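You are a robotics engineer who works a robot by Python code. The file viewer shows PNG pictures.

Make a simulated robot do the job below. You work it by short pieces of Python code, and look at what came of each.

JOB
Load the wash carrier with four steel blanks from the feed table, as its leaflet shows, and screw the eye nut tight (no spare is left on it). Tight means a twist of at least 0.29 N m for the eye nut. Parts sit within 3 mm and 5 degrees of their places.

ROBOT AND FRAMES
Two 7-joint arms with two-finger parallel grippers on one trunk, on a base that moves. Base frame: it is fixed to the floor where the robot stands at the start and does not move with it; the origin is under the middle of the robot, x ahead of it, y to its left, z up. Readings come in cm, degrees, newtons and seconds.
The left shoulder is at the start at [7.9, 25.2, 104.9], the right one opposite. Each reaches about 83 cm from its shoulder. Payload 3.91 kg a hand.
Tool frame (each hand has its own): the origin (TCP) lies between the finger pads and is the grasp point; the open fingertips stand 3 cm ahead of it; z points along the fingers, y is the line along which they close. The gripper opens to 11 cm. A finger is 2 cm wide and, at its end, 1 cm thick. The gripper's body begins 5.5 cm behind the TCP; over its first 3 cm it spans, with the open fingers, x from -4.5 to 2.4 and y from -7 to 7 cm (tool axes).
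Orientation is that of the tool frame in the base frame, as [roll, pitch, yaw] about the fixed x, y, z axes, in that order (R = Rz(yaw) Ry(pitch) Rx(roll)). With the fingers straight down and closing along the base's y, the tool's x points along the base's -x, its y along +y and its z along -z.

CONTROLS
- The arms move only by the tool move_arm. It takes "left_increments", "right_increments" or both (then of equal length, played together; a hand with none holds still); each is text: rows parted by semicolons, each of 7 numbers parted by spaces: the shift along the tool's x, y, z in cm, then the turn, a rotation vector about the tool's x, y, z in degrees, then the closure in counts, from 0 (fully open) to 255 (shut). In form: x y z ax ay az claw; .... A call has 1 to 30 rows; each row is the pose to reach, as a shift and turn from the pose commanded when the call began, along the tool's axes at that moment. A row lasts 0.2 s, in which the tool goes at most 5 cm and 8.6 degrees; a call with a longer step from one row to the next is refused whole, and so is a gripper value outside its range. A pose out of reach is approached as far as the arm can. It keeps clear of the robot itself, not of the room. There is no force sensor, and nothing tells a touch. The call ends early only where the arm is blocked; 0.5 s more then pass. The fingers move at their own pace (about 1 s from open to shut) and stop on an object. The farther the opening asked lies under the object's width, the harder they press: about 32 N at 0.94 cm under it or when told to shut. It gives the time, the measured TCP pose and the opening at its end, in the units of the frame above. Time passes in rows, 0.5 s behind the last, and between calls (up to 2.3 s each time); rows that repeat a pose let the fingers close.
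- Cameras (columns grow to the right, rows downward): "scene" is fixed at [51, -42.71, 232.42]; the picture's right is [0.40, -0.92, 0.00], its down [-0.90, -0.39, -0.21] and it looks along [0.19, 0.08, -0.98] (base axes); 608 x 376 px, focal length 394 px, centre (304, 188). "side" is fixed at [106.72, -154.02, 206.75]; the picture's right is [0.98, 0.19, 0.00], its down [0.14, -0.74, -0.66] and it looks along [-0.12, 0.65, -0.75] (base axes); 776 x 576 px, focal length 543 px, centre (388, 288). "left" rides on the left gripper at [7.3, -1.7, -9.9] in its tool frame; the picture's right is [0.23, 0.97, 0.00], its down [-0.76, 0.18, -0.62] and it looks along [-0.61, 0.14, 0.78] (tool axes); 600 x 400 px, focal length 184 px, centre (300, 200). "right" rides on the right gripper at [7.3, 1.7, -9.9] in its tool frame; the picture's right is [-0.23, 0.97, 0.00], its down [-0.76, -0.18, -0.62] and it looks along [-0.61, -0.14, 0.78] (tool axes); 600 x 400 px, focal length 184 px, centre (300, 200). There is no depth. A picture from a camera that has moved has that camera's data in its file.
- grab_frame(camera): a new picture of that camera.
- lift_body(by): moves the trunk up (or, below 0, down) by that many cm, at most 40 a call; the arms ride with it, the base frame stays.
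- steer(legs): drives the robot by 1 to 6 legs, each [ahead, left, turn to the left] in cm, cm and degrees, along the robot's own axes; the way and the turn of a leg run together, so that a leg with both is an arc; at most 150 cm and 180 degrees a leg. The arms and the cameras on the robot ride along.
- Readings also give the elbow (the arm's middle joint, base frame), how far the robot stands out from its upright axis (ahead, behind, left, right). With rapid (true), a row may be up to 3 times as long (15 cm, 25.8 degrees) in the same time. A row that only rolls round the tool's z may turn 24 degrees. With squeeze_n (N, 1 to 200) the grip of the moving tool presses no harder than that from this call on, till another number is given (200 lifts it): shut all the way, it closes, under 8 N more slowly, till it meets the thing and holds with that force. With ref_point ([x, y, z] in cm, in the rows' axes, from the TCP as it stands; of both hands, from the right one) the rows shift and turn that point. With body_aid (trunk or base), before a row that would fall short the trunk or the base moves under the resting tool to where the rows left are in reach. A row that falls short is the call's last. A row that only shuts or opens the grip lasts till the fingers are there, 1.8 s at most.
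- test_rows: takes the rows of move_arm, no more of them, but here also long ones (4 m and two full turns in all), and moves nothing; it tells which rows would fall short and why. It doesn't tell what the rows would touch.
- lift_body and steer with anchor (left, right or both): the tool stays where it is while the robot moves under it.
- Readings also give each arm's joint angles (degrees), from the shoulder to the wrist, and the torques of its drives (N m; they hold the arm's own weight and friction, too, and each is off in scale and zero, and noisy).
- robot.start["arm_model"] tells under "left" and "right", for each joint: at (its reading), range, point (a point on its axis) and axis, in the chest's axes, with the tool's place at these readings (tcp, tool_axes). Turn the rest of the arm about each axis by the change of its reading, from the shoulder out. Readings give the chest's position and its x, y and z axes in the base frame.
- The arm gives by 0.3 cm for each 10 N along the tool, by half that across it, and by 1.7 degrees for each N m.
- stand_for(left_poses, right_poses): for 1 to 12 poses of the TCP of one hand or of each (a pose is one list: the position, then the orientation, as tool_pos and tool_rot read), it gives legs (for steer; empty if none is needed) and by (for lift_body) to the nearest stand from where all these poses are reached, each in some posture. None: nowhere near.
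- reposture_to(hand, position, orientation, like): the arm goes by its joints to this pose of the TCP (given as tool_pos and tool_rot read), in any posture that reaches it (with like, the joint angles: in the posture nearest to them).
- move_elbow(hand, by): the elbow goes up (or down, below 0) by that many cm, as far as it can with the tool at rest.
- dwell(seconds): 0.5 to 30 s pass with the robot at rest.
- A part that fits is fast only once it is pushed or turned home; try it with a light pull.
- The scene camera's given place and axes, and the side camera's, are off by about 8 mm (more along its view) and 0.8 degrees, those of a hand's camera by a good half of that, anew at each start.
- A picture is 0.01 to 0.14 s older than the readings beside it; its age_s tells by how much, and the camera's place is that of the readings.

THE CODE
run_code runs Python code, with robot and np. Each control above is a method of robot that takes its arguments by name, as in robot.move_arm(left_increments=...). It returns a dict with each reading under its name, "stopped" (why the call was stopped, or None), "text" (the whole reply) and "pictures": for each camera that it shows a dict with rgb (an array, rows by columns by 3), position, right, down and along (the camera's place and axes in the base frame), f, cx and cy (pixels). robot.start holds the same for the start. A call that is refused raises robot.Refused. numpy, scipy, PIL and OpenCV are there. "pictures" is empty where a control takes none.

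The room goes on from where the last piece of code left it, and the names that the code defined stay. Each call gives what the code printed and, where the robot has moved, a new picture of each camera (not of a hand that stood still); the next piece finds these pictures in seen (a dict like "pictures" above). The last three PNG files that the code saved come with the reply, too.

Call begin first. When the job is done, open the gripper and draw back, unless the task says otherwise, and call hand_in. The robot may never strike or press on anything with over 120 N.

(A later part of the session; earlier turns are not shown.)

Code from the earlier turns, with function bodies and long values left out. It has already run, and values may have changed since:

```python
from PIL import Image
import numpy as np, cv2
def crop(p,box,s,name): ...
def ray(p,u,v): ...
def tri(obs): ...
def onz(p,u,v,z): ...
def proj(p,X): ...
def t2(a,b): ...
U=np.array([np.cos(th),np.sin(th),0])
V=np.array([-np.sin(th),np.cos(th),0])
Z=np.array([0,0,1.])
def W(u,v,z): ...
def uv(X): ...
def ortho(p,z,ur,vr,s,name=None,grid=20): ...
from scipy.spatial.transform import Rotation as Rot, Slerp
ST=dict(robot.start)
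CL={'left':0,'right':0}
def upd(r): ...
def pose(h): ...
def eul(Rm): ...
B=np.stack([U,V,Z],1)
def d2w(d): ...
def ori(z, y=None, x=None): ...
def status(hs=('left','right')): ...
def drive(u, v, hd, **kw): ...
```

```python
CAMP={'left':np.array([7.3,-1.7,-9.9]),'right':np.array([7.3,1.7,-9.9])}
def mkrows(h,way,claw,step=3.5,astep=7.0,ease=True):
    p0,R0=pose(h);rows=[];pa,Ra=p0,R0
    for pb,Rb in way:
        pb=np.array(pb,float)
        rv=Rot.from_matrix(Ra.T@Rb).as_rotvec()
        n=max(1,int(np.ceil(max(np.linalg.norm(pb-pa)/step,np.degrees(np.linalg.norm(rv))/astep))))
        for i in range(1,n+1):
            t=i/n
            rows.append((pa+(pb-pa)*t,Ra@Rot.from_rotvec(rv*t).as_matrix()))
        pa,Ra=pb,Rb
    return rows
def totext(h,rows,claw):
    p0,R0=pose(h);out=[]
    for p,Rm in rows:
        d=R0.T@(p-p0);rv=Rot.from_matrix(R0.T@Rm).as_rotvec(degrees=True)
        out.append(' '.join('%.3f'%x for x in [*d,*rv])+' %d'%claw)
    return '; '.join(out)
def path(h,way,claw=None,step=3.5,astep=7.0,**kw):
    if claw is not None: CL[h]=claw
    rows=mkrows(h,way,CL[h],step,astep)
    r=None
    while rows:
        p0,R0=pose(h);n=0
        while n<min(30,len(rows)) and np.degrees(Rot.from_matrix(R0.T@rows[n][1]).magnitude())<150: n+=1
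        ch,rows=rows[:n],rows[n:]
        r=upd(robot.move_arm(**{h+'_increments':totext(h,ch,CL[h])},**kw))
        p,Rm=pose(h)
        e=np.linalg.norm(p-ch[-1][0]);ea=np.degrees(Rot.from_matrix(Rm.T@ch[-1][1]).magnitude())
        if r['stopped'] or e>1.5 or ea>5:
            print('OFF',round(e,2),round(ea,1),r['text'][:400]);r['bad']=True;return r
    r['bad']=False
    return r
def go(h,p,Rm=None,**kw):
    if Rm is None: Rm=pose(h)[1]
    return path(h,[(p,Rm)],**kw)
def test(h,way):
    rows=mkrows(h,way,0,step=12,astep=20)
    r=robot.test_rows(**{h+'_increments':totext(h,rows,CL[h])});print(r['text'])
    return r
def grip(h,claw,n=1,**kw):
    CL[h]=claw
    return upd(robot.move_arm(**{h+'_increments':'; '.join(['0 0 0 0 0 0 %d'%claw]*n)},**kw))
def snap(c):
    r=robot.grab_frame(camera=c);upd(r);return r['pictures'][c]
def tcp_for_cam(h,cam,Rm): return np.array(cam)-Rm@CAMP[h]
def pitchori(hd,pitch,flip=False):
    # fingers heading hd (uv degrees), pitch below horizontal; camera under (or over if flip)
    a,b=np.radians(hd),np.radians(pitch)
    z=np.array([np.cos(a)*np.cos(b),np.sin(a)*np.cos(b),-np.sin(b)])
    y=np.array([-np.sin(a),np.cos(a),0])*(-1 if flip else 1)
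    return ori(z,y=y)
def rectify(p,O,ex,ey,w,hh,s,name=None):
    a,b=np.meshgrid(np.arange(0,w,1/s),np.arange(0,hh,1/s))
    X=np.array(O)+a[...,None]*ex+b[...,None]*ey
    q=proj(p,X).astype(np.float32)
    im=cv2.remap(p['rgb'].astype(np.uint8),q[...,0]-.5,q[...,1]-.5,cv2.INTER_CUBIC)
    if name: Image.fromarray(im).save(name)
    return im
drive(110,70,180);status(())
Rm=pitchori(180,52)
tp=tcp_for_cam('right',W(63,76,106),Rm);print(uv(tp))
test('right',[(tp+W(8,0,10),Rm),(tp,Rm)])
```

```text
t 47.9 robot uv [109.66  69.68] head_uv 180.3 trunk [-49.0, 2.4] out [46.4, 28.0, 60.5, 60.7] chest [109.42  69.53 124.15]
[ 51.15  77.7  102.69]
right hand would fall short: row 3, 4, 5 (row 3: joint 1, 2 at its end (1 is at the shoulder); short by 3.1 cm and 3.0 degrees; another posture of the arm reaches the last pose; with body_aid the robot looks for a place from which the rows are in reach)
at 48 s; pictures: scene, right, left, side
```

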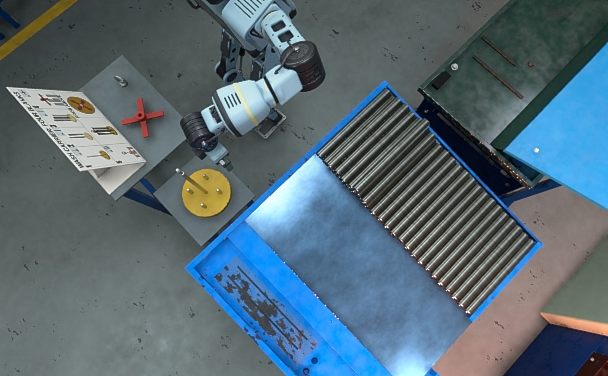

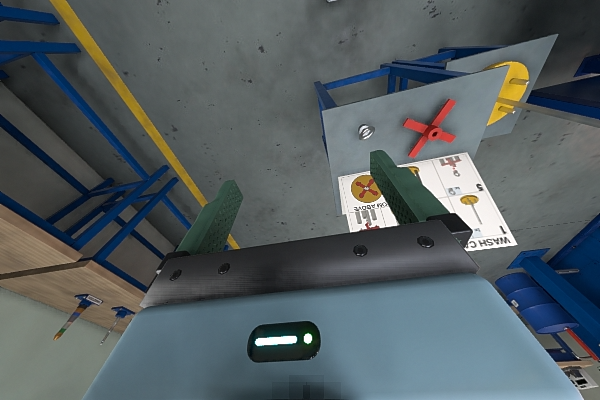

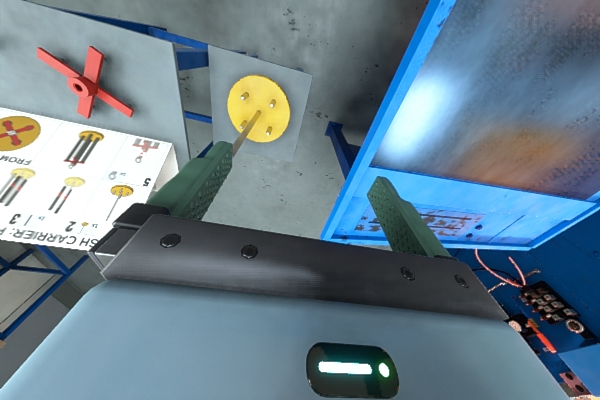

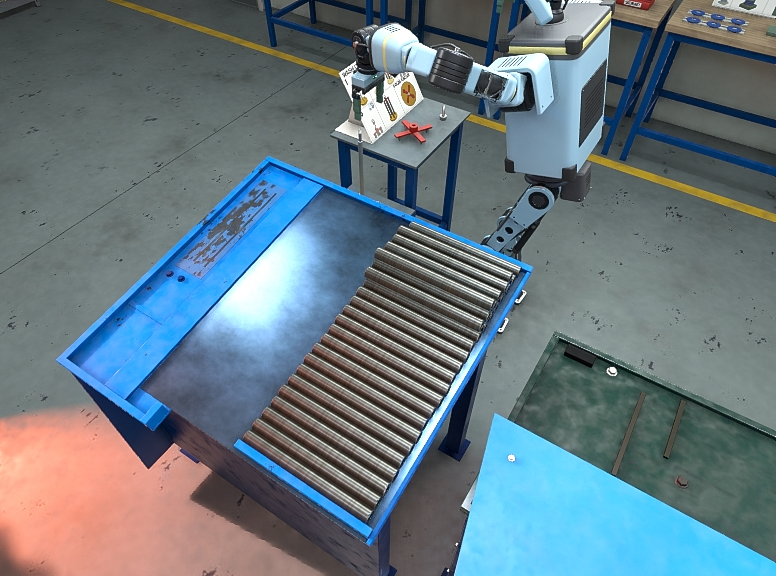

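```python
from scipy.optimize import least_squares
AM=robot.start['arm_model']
def rodr(a,t):
    K=np.array([[0,-a[2],a[1]],[a[2],0,-a[0]],[-a[1],a[0],0]]);return np.eye(3)+np.sin(t)*K+(1-np.cos(t))*K@K
AMn={h:dict(at=np.array(m['at']),ax=np.array([np.array(a)/np.linalg.norm(a) for a in m['axis']]),pt=np.array(m['point']),tcp=np.array(m['tcp']),R=Rot.from_matrix(np.array(m['tool_axes']).T).as_matrix(),rg=np.array(m['range'])) for h,m in AM.items()}
def chest(): return np.array(ST['chest position'],float),np.array(ST['chest axes']).T
def fk(h,q,ch=None,pts=False):
    m=AMn[h];cp,cR=ch or chest();Rm=cR.copy();t=cp.copy();P_=[]
    for i in range(7):
        P_.append(Rm@m['pt'][i]+t)
        Ri=rodr(m['ax'][i],np.radians(q[i]-m['at'][i]))
        t=t+Rm@(m['pt'][i]-Ri@m['pt'][i]);Rm=Rm@Ri
    if pts: return Rm@m['tcp']+t,Rm@m['R'],np.array(P_)
    return Rm@m['tcp']+t,Rm@m['R']
def ik(h,p,Rm,q0,ch=None,w=0.003,mg=3,qref=None):
    m=AMn[h];lo,hi=m['rg'][:,0]+mg,m['rg'][:,1]-mg
    q0=np.clip(q0,lo+.01,hi-.01);qr=q0 if qref is None else qref
    def f(q):
        a,b=fk(h,q,ch);return np.r_[a-p,Rot.from_matrix(Rm.T@b).as_rotvec()*30,w*(q-qr)]
    s=least_squares(f,q0,bounds=(lo,hi),max_nfev=60)
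    return s.x,float(np.linalg.norm(s.fun[:6]))
def margin(h,q):
    m=AMn[h];return float(np.min(np.minimum(q-m['rg'][:,0],m['rg'][:,1]-q)))
def iks(h,p,Rm,ch=None,n=25,show=True):
    m=AMn[h];rng=np.random.default_rng(0);out=[]
    for i in range(n):
        q,e=ik(h,p,Rm,rng.uniform(m['rg'][:,0],m['rg'][:,1]),ch,qref=m['rg'].mean(1),w=0.002)
        if e<0.3 and all(np.abs(q-o).max()>15 for o in out): out.append(q)
    out.sort(key=lambda q:-margin(h,q))
    if show:
        for q in out: print(q.round(0),'margin',round(margin(h,q)),'elbow',uv(fk(h,q,ch,True)[2][3]))
    return out
for h in('left','right'):
    p,Rf,pts=fk(h,np.array(ST[h+'_joint angles']),pts=True);print(p-pose(h)[0],np.degrees(Rot.from_matrix(Rf.T@pose(h)[1]).magnitude()),[uv(x) for x in pts])
print(ST['chest axes'])
sol=iks('right',tp,Rm)
```

```text
[-0.02145095 -0.08553671 -0.09975211] 0.13229658438889183 [array([107.52,  51.33, 123.69]), array([107.54,  44.33, 123.68]), array([105.67,  35.86, 128.63]), array([ 98.34,  16.67, 140.01]), array([ 88.08,  17.16, 140.3 ]), array([ 68.3 ,  23.4 , 137.82]), array([ 68.29,  23.4 , 132.32])]
[0.02699806 0.00403116 0.00261788] 0.19286747948475352 [array([107.42,  87.73, 123.71]), array([107.4 ,  94.73, 123.72]), array([106.61, 103.19, 128.94]), array([101.98, 122.18, 141.97]), array([ 92.79, 117.97, 143.82]), array([ 76.43, 104.97, 143.98]), array([ 76.42, 104.95, 138.47])]
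[[-0.9043, 0.3626, -0.2252], [-0.372, -0.9282, -0.0007], [-0.2093, 0.0831, 0.9743]]
[ 92.  24. -85.  94.  44. -78.  73.] margin 37 elbow [ 76.32 105.5  117.88]
[ 105.   23. -103.   94. -128.   68.  -98.] margin 36 elbow [ 75.62 105.02 124.25]
[ 77.  21. -66.  94.  32. -87.  61.] margin 28 elbow [ 77.9  103.8  110.92]
[ 67.  14. -50.  94.  21. -93.  50.] margin 22 elbow [ 79.84 100.56 105.75]
[ 53.  -3. -27.  94.  -1. -97.  27.] margin 18 elbow [ 83.95  91.8  100.1 ]
at 48 s; pictures: none, as the robot has not moved
```

```python
def repo(h,p,Rm,like=None):
    kw={} if like is None else {'like':[float(x) for x in like]}
    return upd(robot.reposture_to(hand=h,position=[float(x) for x in p],orientation=eul(Rm),**kw))
repo('right',tp+W(10,3,14),Rm,sol[0]);status(('right',))
r=go('right',tp,Rm);status(('right',))
TL=np.array([50.66,39.29,104.07]);TR=np.array([66.51,78.02,104.53]);BL=np.array([64.52,32.65,79.38])
ex=(TR-TL)/np.linalg.norm(TR-TL);ey=(BL-TL)/np.linalg.norm(BL-TL)
p=snap('right');rectify(p,TL-ex*2-ey*2,ex,ey,46,33,28,'a.png')
```

```text
Traceback (most recent call last):
  File "code9", line 5, in <module>
    repo('right',tp+W(10,3,14),Rm,sol[0]);status(('right',))
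    ~~~~^^^^^^^^^^^^^^^^^^^^^^^^^^^^^^^^^
  File "code9", line 4, in repo
    return upd(robot.reposture_to(hand=h,position=[float(x) for x in p],orientation=eul(Rm),**kw))
               ~~~~~~~~~~~~~~~~~~^^^^^^^^^^^^^^^^^^^^^^^^^^^^^^^^^^^^^^^^^^^^^^^^^^^^^^^^^^^^^^^^
Refused: it found no way there; nothing moved
at 48 s; pictures: scene, side
```

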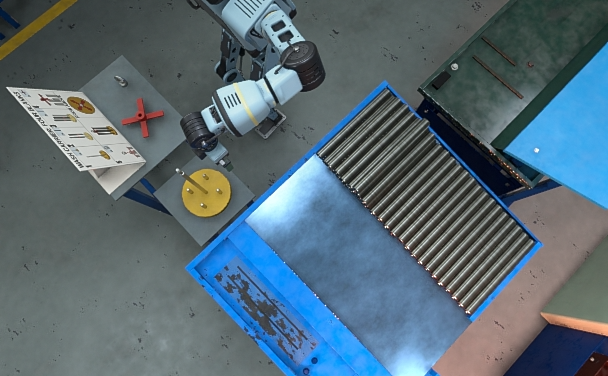

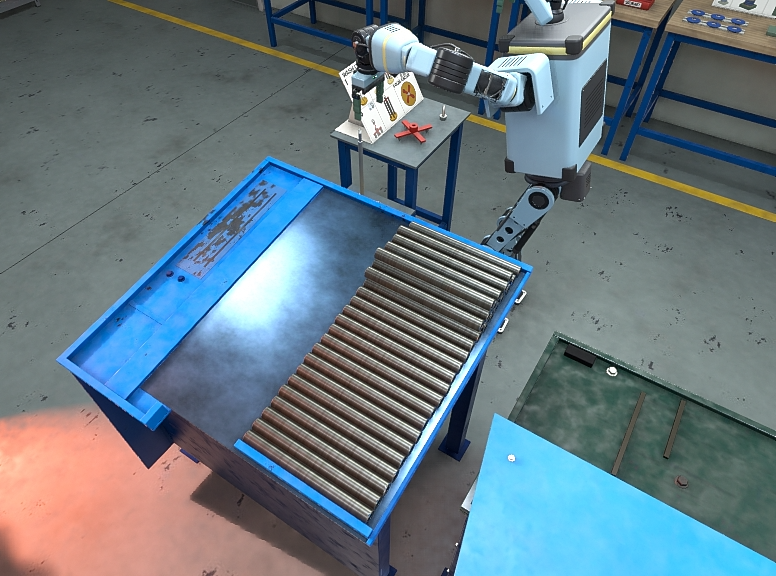

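```python
try:
    repo('right',tp+W(10,3,14),Rm,sol[1])
except robot.Refused as e:
    print(e)
    try: repo('right',tp+W(10,3,14),Rm)
    except robot.Refused as e: print(e)
status(('right',))
test('right',[(tp,Rm)])
```

```text
it found no way there; nothing moved
t 50.8 robot uv [109.63  69.67] head_uv 180.3 trunk [-49.0, 2.4] out [51.4, 28.0, 60.4, 47.6] chest [109.42  69.58 124.13]
right p [ 61.14  80.68 116.69] x [ 0.785 -0.    -0.62 ] y [-0.002 -1.    -0.003] z [-0.62   0.003 -0.785] open 11.0 
   q [-53.7, 146.9, 78.6, 118.0, -110.7, 79.4, -91.7] tq [21.49, -0.9, 8.26, -4.11, -0.41, -0.13, -0.1] elbow [ 79.79 110.42 134.64]
right hand would fall short: row 1, 2 (row 1: joint 1, 2 at its end (1 is at the shoulder); short by 6.5 cm and 0.0 degrees; another posture of the arm reaches the last pose; with body_aid the robot looks for a place from which the rows are in reach)
at 51 s; pictures: scene, right, side
```

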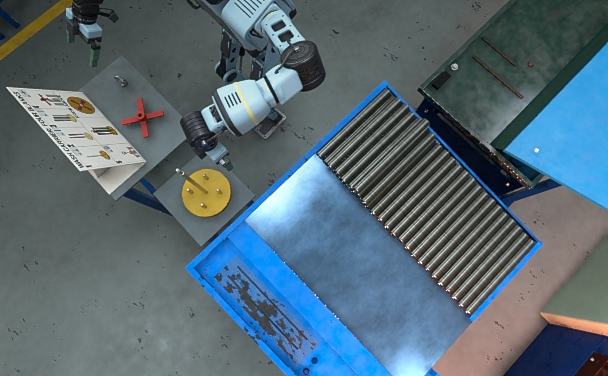

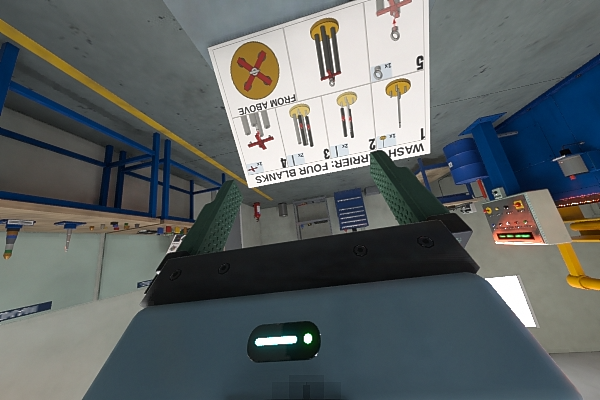

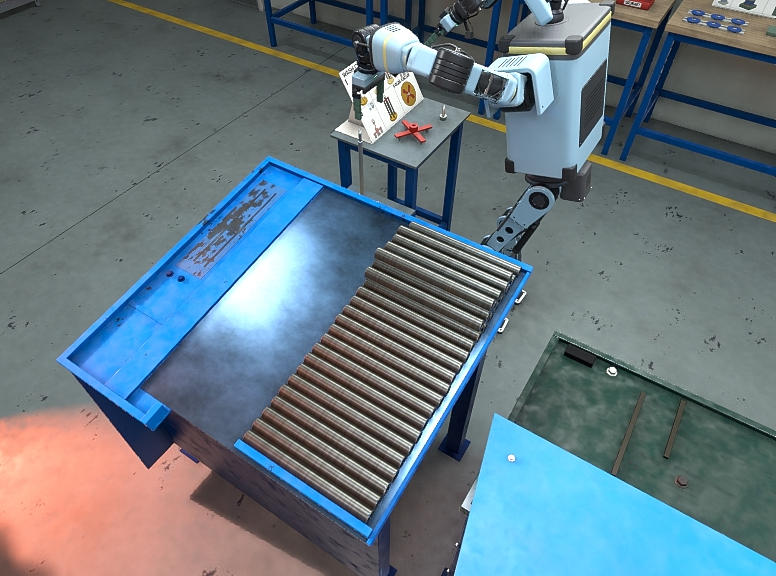

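```python
TL=np.array([50.66,39.29,104.07]);TR=np.array([66.51,78.02,104.53]);BL=np.array([64.52,32.65,79.38])
ex=(TR-TL)/np.linalg.norm(TR-TL);ey=(BL-TL)/np.linalg.norm(BL-TL)
p=seen['right'];rectify(p,TL-ex*2-ey*2,ex,ey,46,33,24,'a.png')
def Q(h): return np.array(ST[h+'_joint angles'],float)
qa=Q('right');qb=sol[1]
for t in np.linspace(0,1,9):
    q=qa+(qb-qa)*t;a,b,pts=fk('right',q,pts=True);print(q.round(0),uv(a),(B.T@b[:,2]).round(2),uv(pts[3]))
```

```text
[ -54.  147.   79.  118. -111.   79.  -92.] [ 61.17  80.6  116.72] [-0.62  0.   -0.79] [ 80.02 110.41 134.72]
[ -34.  131.   56.  115. -113.   78.  -92.] [ 57.1  100.68 121.47] [-0.65  0.33 -0.68] [ 88.73 118.03 138.74]
[ -14.  116.   33.  112. -115.   77.  -93.] [ 60.54 118.39 122.2 ] [-0.54  0.5  -0.68] [ 97.78 123.95 136.81]
[   6.  100.   10.  109. -117.   75.  -94.] [ 65.39 128.14 115.54] [-0.44  0.47 -0.77] [103.56 127.38 129.84]
[  26.   85.  -12.  106. -119.   74.  -95.] [ 65.72 127.19 105.07] [-0.41  0.29 -0.87] [103.69 127.86 120.88]
[  46.   70.  -35.  103. -121.   72.  -95.] [ 61.05 116.74  97.32] [-0.41  0.07 -0.91] [ 98.14 125.32 113.82]
[  65.   54.  -58.  100. -123.   71.  -96.] [ 55.58 101.34  95.61] [-0.43 -0.08 -0.9 ] [ 89.28 120.18 111.75]
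[  85.   39.  -80.   97. -125.   70.  -97.] [52.66 86.82 98.25] [-0.47 -0.11 -0.87] [ 80.69 113.15 115.62]
[ 105.   23. -103.   94. -128.   68.  -98.] [ 51.21  77.73 102.52] [-0.61 -0.   -0.79] [ 75.62 105.07 124.12]
at 51 s; pictures: a.png
```

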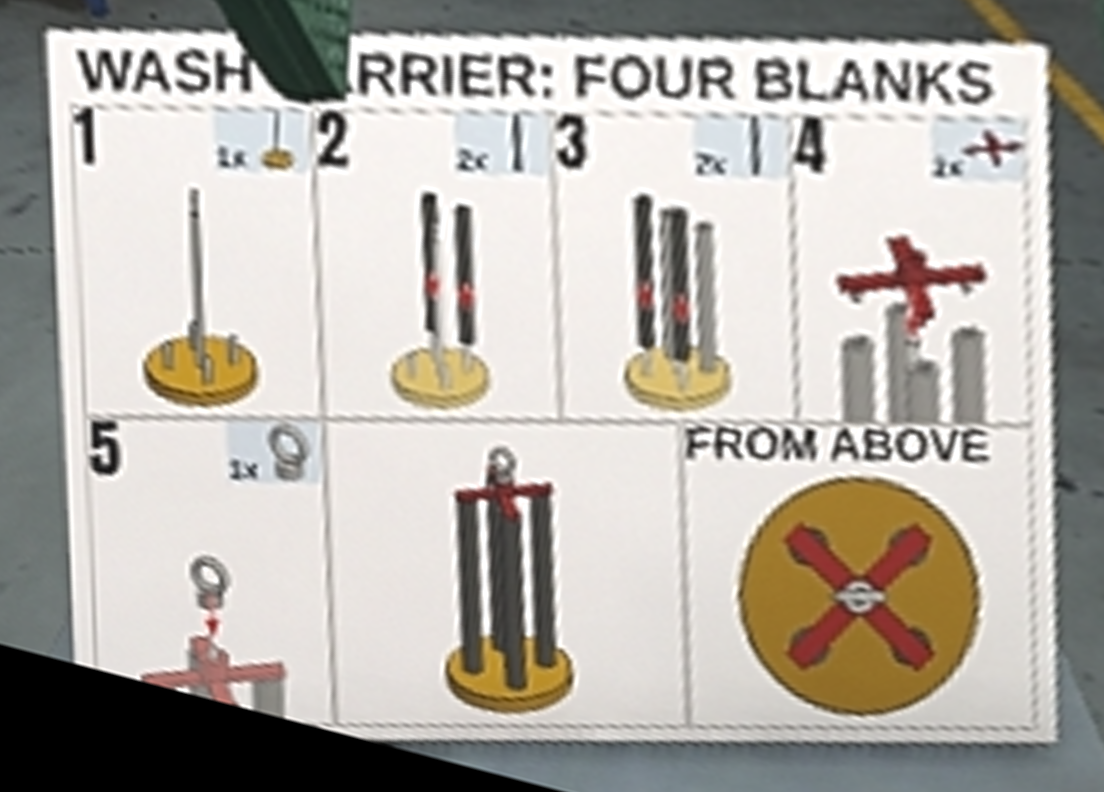

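```python
drive(145,95,180);status(())
def jgo(h,qb,n=4):
    qa=Q(h)
    for t in np.linspace(0,1,n+1)[1:]:
        q=qa+(np.array(qb)-qa)*t;a,b=fk(h,q)
        try: r=repo(h,a,b,q)
        except robot.Refused as e: print('refused',t,e);return False
        print(q.round(0),Q(h))
        if r['stopped']: return False
    return True
jgo('right',[60,35,-60,115,-130,70,-100],4)
status()
```

```text
t 54.0 robot uv [144.8   95.16] head_uv 180.0 trunk [-48.9, 2.5] out [51.3, 28.0, 60.4, 47.7] chest [144.52  95.01 123.97]
[ -25.  119.   44.  117. -115.   77.  -94.] [ -22.7  119.9   40.9  117.4 -114.5   75.4  -93. ]
[   3.   91.    9.  116. -120.   75.  -96.] [  -4.7   90.9   16.2  116.6 -120.8   74.3  -95.3]
[  32.   63.  -25.  116. -125.   72.  -98.] [  32.5   63.5  -26.6  116.  -125.2   71.9  -97.3]
[  60.   35.  -60.  115. -130.   70. -100.] [  59.8   35.   -60.   115.  -130.    70.1 -100.1]
t 61.8 robot uv [144.83  95.18] head_uv 180.0 trunk [-49.1, 2.4] out [48.3, 28.0, 60.3, 49.7] chest [144.69  95.07 124.16]
left p [103.18  49.21 118.99] x [ 1.    -0.003 -0.002] y [-0.003 -1.     0.002] z [-0.002 -0.002 -1.   ] open 10.98 
   q [-8.0, 122.4, 20.5, 97.7, 119.5, -82.8, 17.6] tq [13.17, 10.5, 7.08, -3.77, 0.14, -0.03, 0.01] elbow [133.24  42.12 140.14]
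right p [ 99.5  102.07  96.32] x [ 0.923 -0.293 -0.25 ] y [-0.121 -0.837  0.533] z [-0.366 -0.462 -0.808] open 11.0 
   q [59.8, 35.0, -60.0, 115.0, -130.0, 70.1, -100.1] tq [19.0, 1.03, 8.11, 4.6, 0.02, -0.92, -0.07] elbow [120.61 137.24 105.34]
at 62 s; pictures: scene, right, left, side
```

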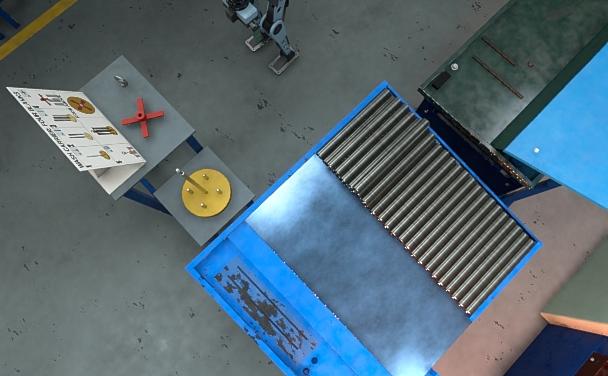

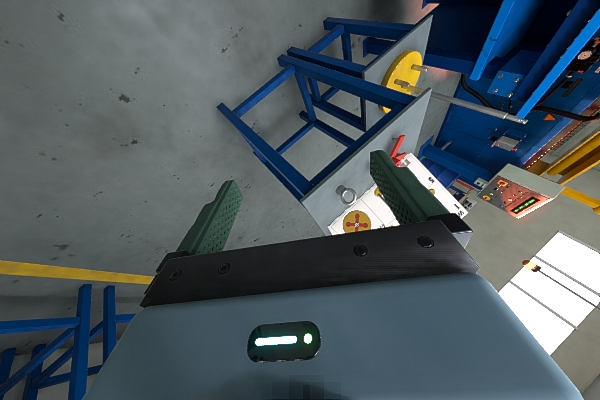

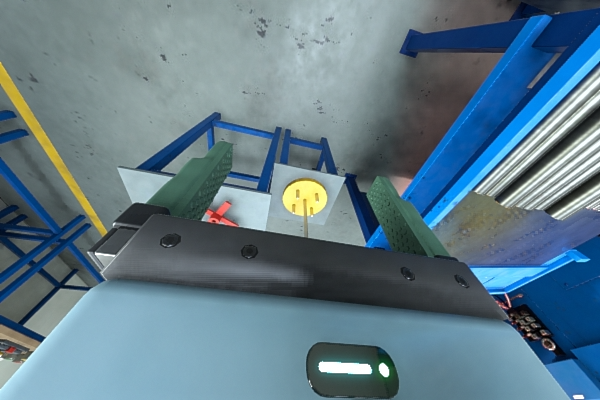

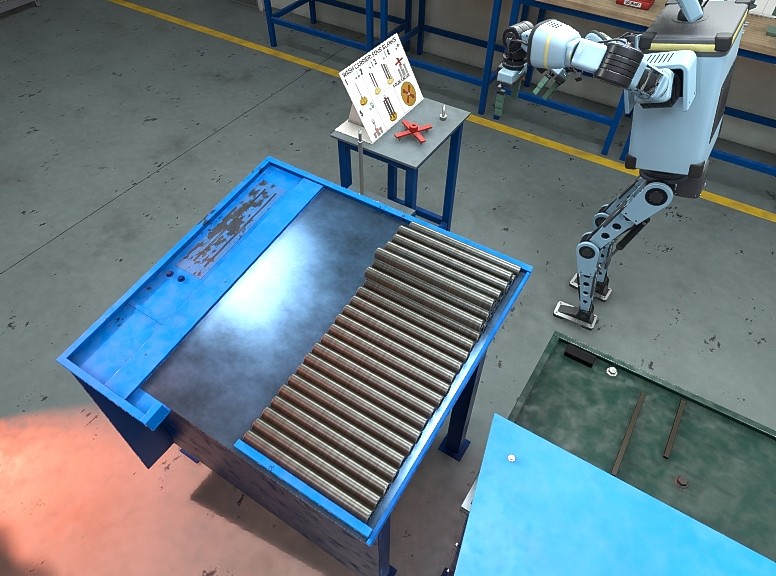

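```python
Rn=pitchori(180,60)
go('right',W(100,118,110),Rn)
sl=iks('left',W(100,68,112),Rn)
qa=Q('left');qb=[s for s in sl if s[5]<0 and s[1]<80][0]
for t in np.linspace(0,1,9):
    q=qa+(qb-qa)*t;a,b,pts=fk('left',q,pts=True);print(q.round(0),uv(a),(B.T@b[:,2]).round(2),uv(pts[3]))
status()
```

```text
[  87.   61.  -62.  128. -115.   92. -118.] margin 16 elbow [124.2   42.22 119.93]
[-17. 138.  25. 128.  81. -43.  77.] margin 9 elbow [127.36  48.65 144.56]
[  62.   46.  -30.  128.   54. -112.   50.] margin 3 elbow [122.48  47.08 109.83]
[ -14.  144.   19.  128.  -97.   36. -101.] margin 3 elbow [127.57  51.15 146.96]
[ -8. 122.  20.  98. 120. -83.  18.] [103.19  49.22 118.86] [-0.  0. -1.] [133.22  42.34 140.2 ]
[  1. 113.  14. 101. 111. -86.  22.] [106.36  45.23 116.74] [-0.01 -0.01 -1.  ] [136.81  39.48 136.39]
[ 10. 103.   8. 105. 103. -90.  26.] [108.5  43.5 113.7] [-0.02 -0.01 -1.  ] [139.06  37.56 131.56]
[ 18.  94.   2. 109.  95. -94.  30.] [109.21  43.92 110.46] [-0.04 -0.   -1.  ] [139.72  36.65 126.21]
[ 27.  84.  -5. 113.  87. -97.  34.] [108.49  46.24 107.78] [-0.07 -0.   -1.  ] [138.7   36.78 120.91]
[  36.   75.  -11.  117.   78. -101.   38.] [106.61  50.15 106.29] [-0.14 -0.   -0.99] [136.12  37.94 116.19]
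[  45.   65.  -17.  120.   70. -104.   42.] [104.1   55.31 106.43] [-0.23 -0.01 -0.97] [132.26  40.1  112.56]
[  53.   55.  -23.  124.   62. -108.   46.] [101.66  61.38 108.37] [-0.35 -0.01 -0.94] [127.54  43.18 110.37]
[  62.   46.  -30.  128.   54. -112.   50.] [100.  68. 112.] [-0.5   0.   -0.87] [122.48  47.08 109.83]
t 63.8 robot uv [144.82  95.17] head_uv 180.0 trunk [-49.1, 2.4] out [47.5, 28.0, 60.3, 57.2] chest [144.67  95.04 124.16]
left p [103.17  49.19 118.97] x [ 1.    -0.003 -0.002] y [-0.003 -1.     0.002] z [-0.002 -0.002 -1.   ] open 10.98 
   q [-8.0, 122.4, 20.5, 97.7, 119.5, -82.8, 17.6] tq [12.83, 10.96, 7.35, -3.65, 0.18, -0.05, 0.04] elbow [133.24  42.12 140.14]
right p [ 99.88 118.05 109.85] x [ 0.866  0.002 -0.5  ] y [ 0.002 -1.    -0.   ] z [-0.5   -0.001 -0.866] open 11.0 
   q [80.4, 51.6, -58.6, 128.0, -121.5, 97.6, -114.8] tq [19.62, 1.13, 7.95, -0.36, -0.36, -0.16, -0.03] elbow [121.26 144.91 116.58]
at 64 s; pictures: scene, right, side
```

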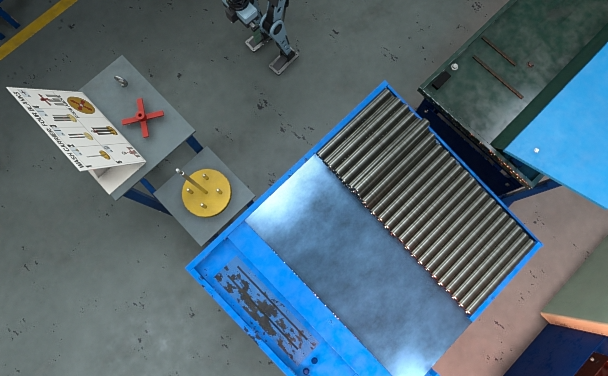

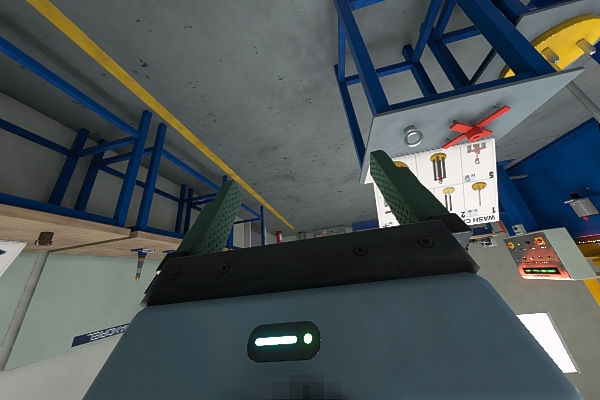

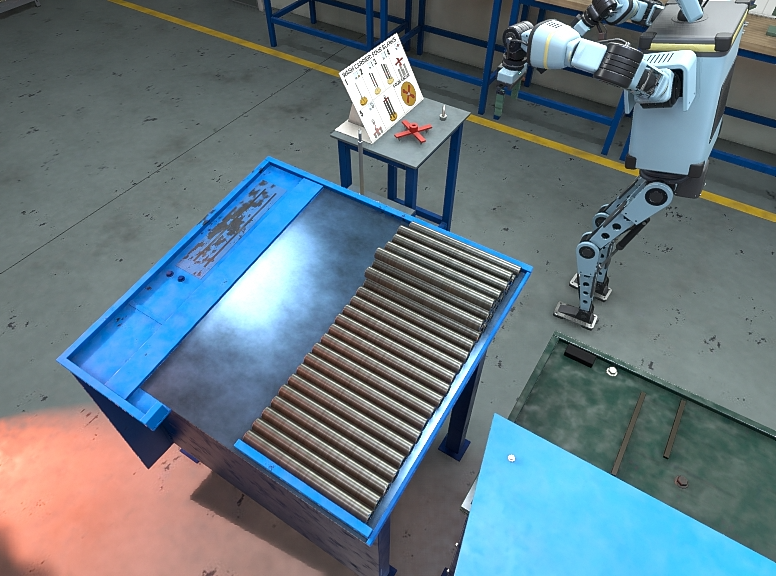

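```python
ql,e=ik('left',W(98,66,113),Rn,np.array([85,60,-60,125,65,-95,60.]));print(ql,e)
jgo('left',ql,3)
drive(115,62,180)
Rm=pitchori(180,58)
tp=tcp_for_cam('right',W(60,77,107),Rm);print(uv(tp))
r=go('right',tp,Rm);status()
p=snap('right');rectify(p,TL-ex*2-ey*2,ex,ey,46,33,28,'a.png')
```

```text
[ 85.67098767  60.88833887 -58.49056942 123.20563646  66.12063693
 -92.11336009  55.88963119] 0.00018262936450384786
[ 23. 102.  -6. 106. 102. -86.  30.] [ 22.8 101.3  -5.7 106.4 101.  -86.1  30.5]
[ 54.  81. -32. 115.  84. -89.  43.] [ 54.4  81.5 -30.8 115.1  84.1 -89.5  43.3]
[ 86.  61. -58. 123.  66. -92.  56.] [ 83.   60.  -56.3 123.   65.  -93.2  55.2]
[ 48.56  78.7  102.47]
t 75.0 robot uv [115.16  61.5 ] head_uv 180.6 trunk [-49.2, 2.3] out [69.0, 28.0, 60.4, 44.6] chest [114.76  61.44 124.28]
left p [ 68.45  31.95 112.58] x [ 0.869  0.009 -0.494] y [ 0.012 -1.     0.003] z [-0.494 -0.009 -0.869] open 10.98 
   q [82.9, 60.0, -56.3, 123.0, 64.9, -93.1, 55.3] tq [13.99, 2.99, 8.02, 0.16, -0.13, 0.35, -0.04] elbow [ 94.76   8.54 118.93]
right p [ 48.42  78.58 102.43] x [ 0.851  0.004 -0.525] y [ 0.003 -1.    -0.003] z [-0.525  0.001 -0.851] open 11.0 
   q [84.4, 24.9, -67.8, 72.9, -132.3, 75.4, -135.1] tq [27.55, 0.16, 7.48, 3.06, -0.31, -0.61, -0.02] elbow [ 82.32  97.94 115.15]
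at 75 s; pictures: scene, right, left, side, a.png
```

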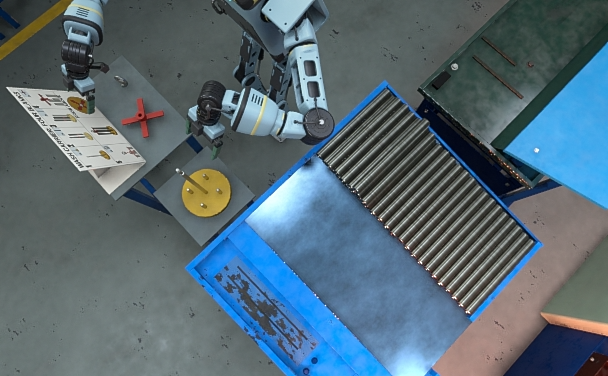

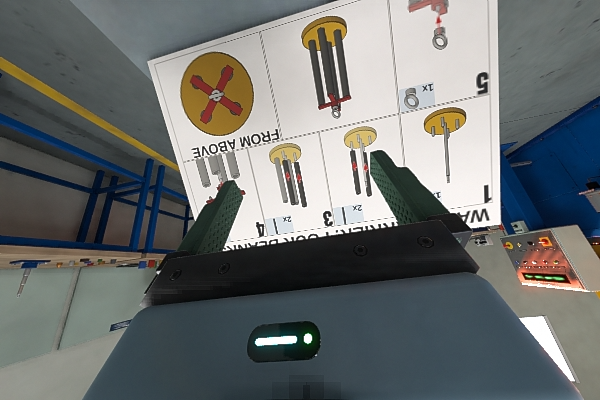

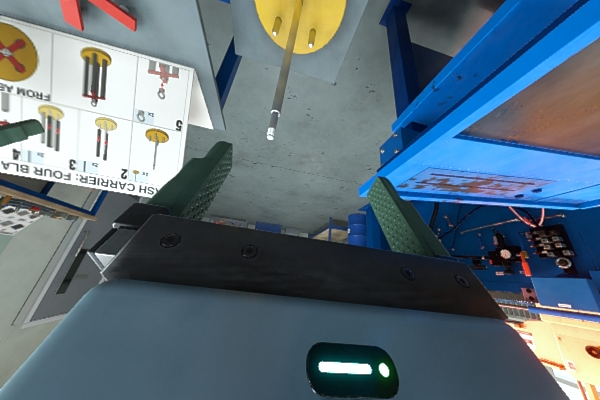

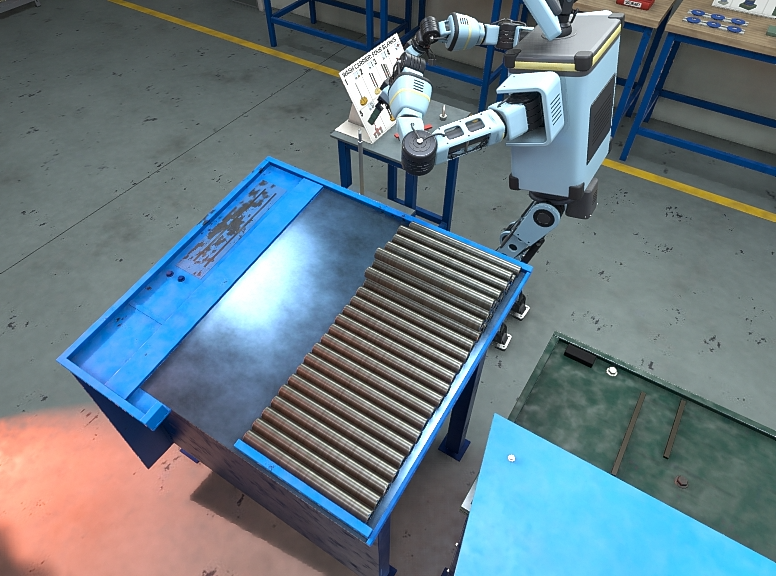

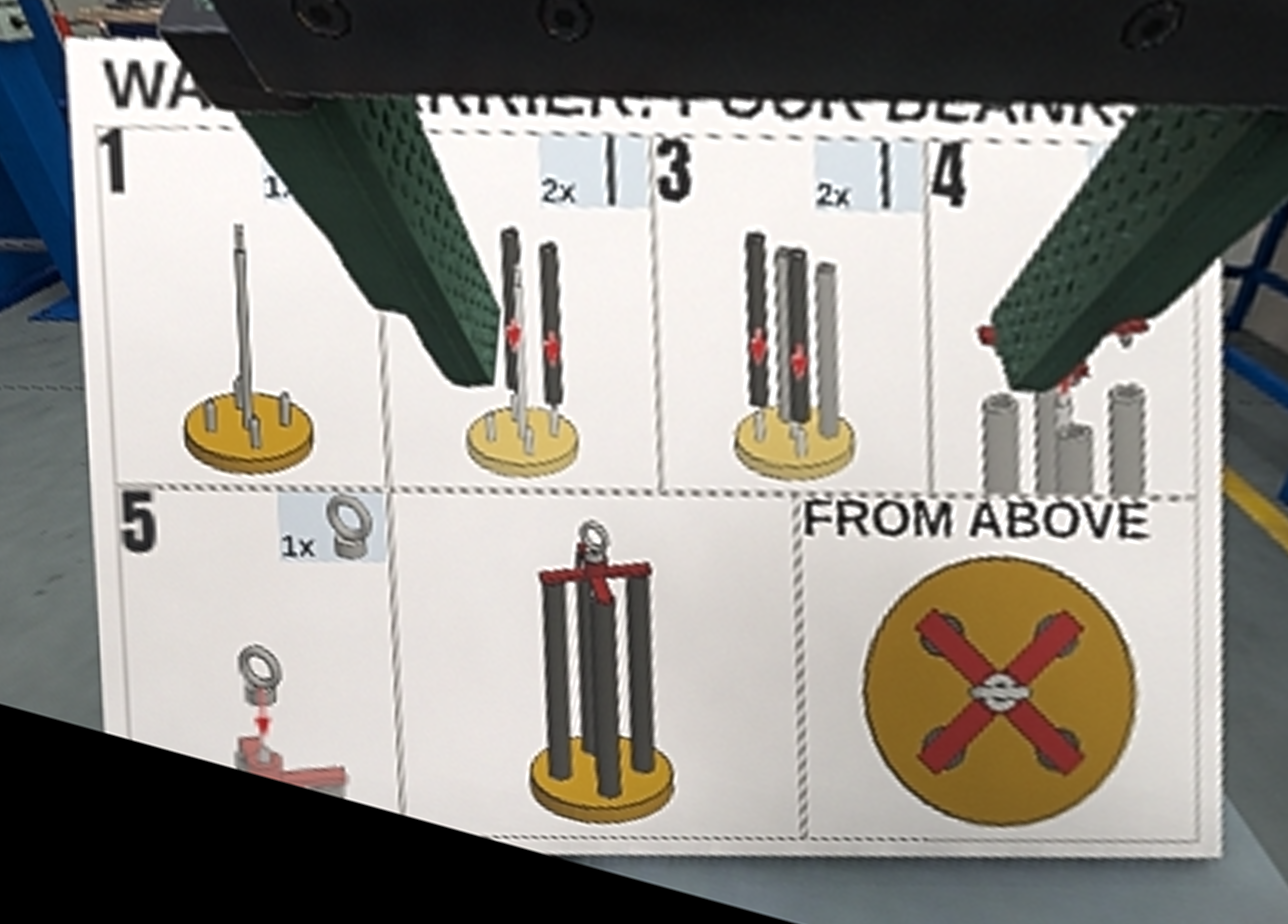

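```python
VIEWS={'left':[],'right':[]}
def keep(h,tag=''):
    p=dict(snap(h));p['tp'],p['tR']=pose(h);p['tag']=tag;p['open']=ST[h+'_opening'];VIEWS[h].append(p);return p
def sheet(ps,name,cols=3,s=1.0,rows=None):
    ims=[p['rgb'].astype(np.uint8)[:rows] if isinstance(p,dict) else p for p in ps]
    if s!=1: ims=[cv2.resize(i,None,fx=s,fy=s,interpolation=cv2.INTER_CUBIC) for i in ims]
    while len(ims)%cols: ims.append(np.zeros_like(ims[0]))
    Image.fromarray(np.vstack([np.hstack(ims[i:i+cols]) for i in range(0,len(ims),cols)])).save(name)
keep('right')
for (u,v,z,hd,pt) in [(60,85,102,180,75),(60,86,96,180,88),(64,92,96,215,75),(64,80,96,235,80),(62,70,96,200,85),(60,72,96,150,80),(66,66,97,130,75),(70,76,93,180,60)]:
    r=go('right',W(u,v,z),pitchori(hd,pt))
    if r['bad']: break
    keep('right')
status(('right',))
sheet(VIEWS['right'],'a.png',rows=270)
```

```text
OFF 8.76 15.3 clock: 80.2
left_tool_pos: [75.33, 3.92, 112.6]
left_tool_rot: [179.8, 29.6, -21.4]
left_opening: 10.98
left_joint angles: [82.9, 60.0, -56.3, 123.0, 65.0, -93.1, 55.3]
left_joint torques: [14.95, 2.78, 7.56, 0.29, -0.25, 0.17, -0.02]
left_elbow: [91.03, -27.5, 119.11]
right_tool_pos: [92.56, 58.33, 95.99]
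right_tool_rot: [-179.9, 13.8, 18.2]
right_opening: 11.0
right_joint angles: [110.2, 50.6, -
t 80.2 robot uv [115.17  61.5 ] head_uv 180.6 trunk [-49.2, 2.3] out [56.3, 28.0, 60.3, 57.0] chest [114.77  61.48 124.32]
right p [63.97 88.76 95.99] x [ 0.742  0.627 -0.239] y [ 0.645 -0.764 -0.002] z [-0.183 -0.153 -0.971] open 11.0 
   q [110.2, 50.6, -116.8, 98.3, -90.1, 54.9, -172.5] tq [21.78, -1.71, 8.87, -2.26, -0.03, -0.25, -0.05] elbow [ 88.88 110.28 125.63]
at 80 s; pictures: scene, right, side, a.png
```

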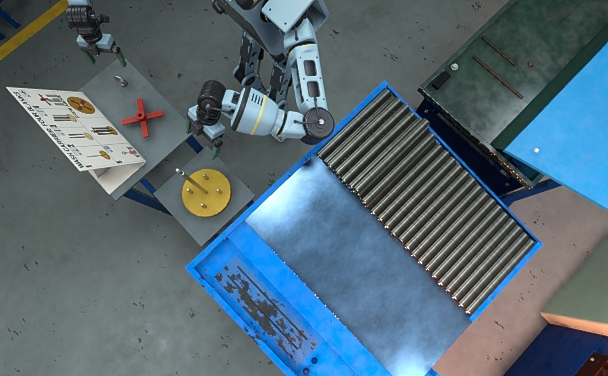

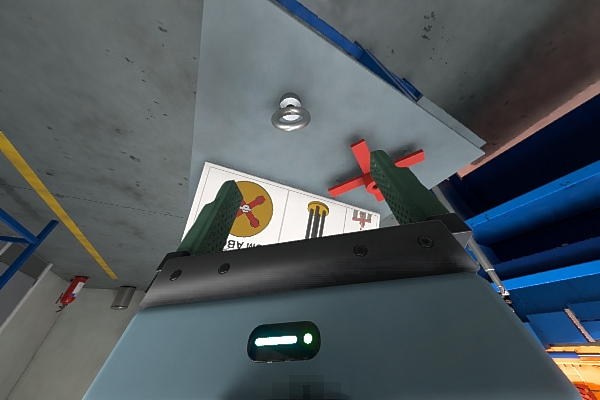

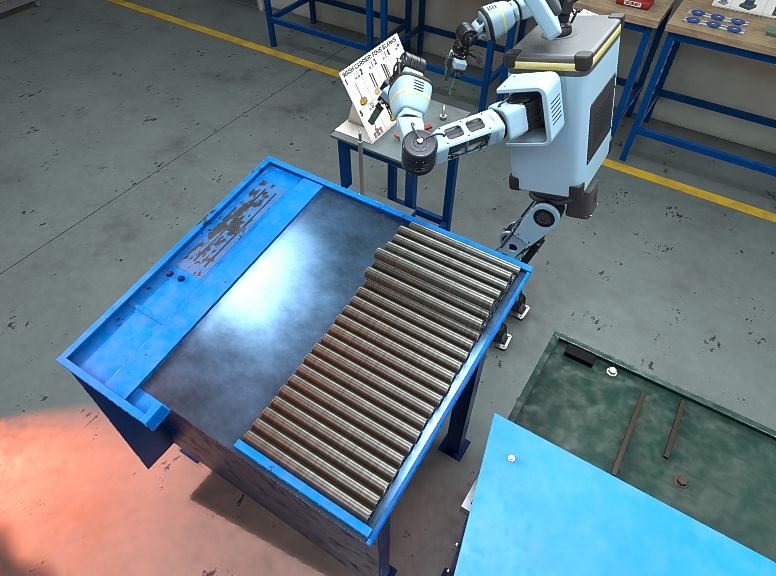

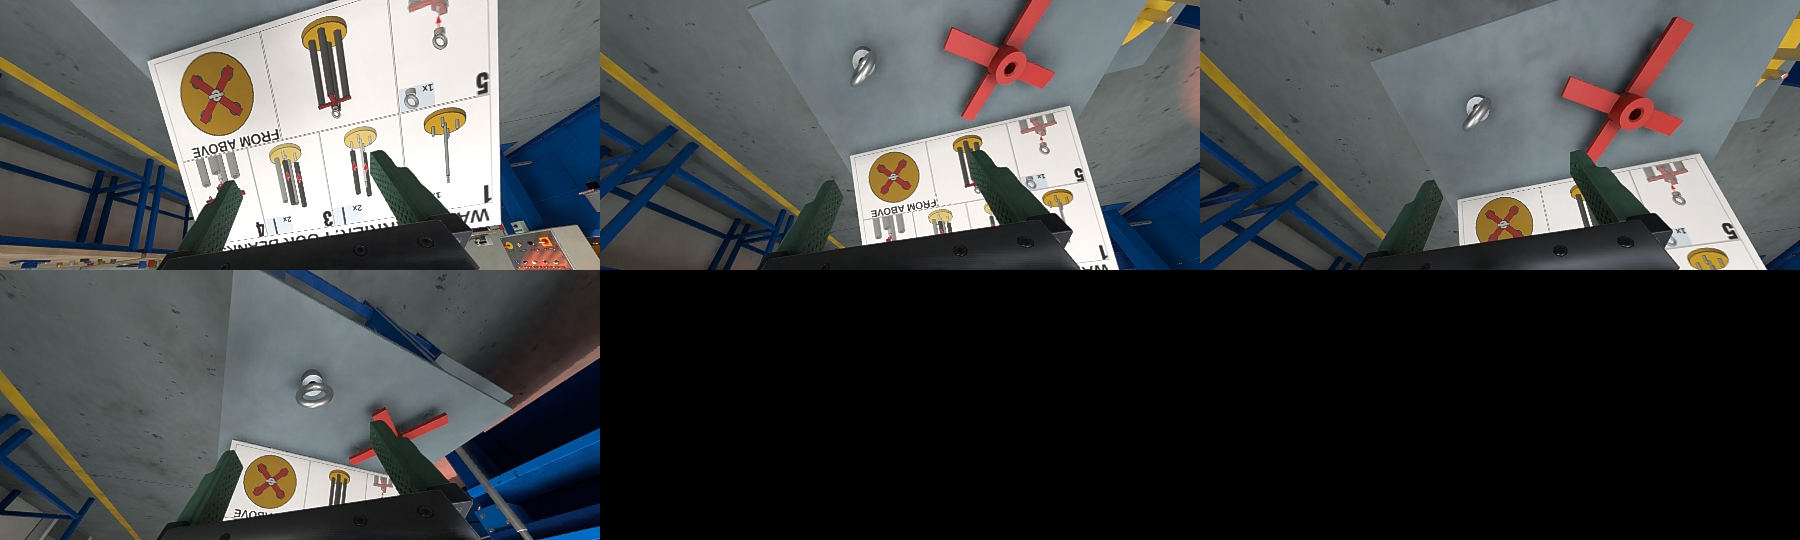

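```python
def path(h,way,claw=None,step=3.5,astep=7.0,**kw):
    if claw is not None: CL[h]=claw
    rows=mkrows(h,way,CL[h],step,astep)
    r=None
    while rows:
        p0,R0=pose(h);n=0
        while n<min(30,len(rows)) and np.degrees(Rot.from_matrix(R0.T@rows[n][1]).magnitude())<150: n+=1
        ch,rows=rows[:n],rows[n:]
        r=upd(robot.move_arm(**{h+'_increments':totext(h,ch,CL[h])},**kw))
        p,Rm=pose(h)
        e=np.linalg.norm(p-ch[-1][0]);ea=np.degrees(Rot.from_matrix(Rm.T@ch[-1][1]).magnitude())
        if r['stopped'] or e>1.5 or ea>5:
            print('OFF',round(e,2),round(ea,1),r['text'].split('chest axes')[-1][70:500]);r['bad']=True;return r
    r['bad']=False
    return r
keep('right')
for (u,v,z,hd,pt) in [(62,72,96,195,85),(60,74,96,150,80),(62,72,97,120,80),(58,80,96,90,85),(68,76,92,170,62),(64,66,92,170,70)]:
    r=go('right',W(u,v,z),pitchori(hd,pt))
    if r['bad']: break
    keep('right')
status(('right',))
sheet(VIEWS['right'][5:],'a.png',rows=270)
```

```text
t 91.1 robot uv [115.16  61.49] head_uv 180.6 trunk [-49.2, 2.3] out [54.2, 28.0, 60.4, 36.4] chest [114.86  61.52 124.3 ]
right p [63.91 66.06 92.03] x [ 0.927 -0.16  -0.339] y [-0.174 -0.985 -0.01 ] z [-0.332  0.068 -0.941] open 11.0 
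   q [106.5, 11.3, -119.6, 89.6, -108.2, 62.4, -82.6] tq [24.56, 0.17, 7.8, -1.86, -0.23, -0.04, -0.08] elbow [ 79.46  90.05 124.41]
at 91 s; pictures: scene, right, side, a.png
```

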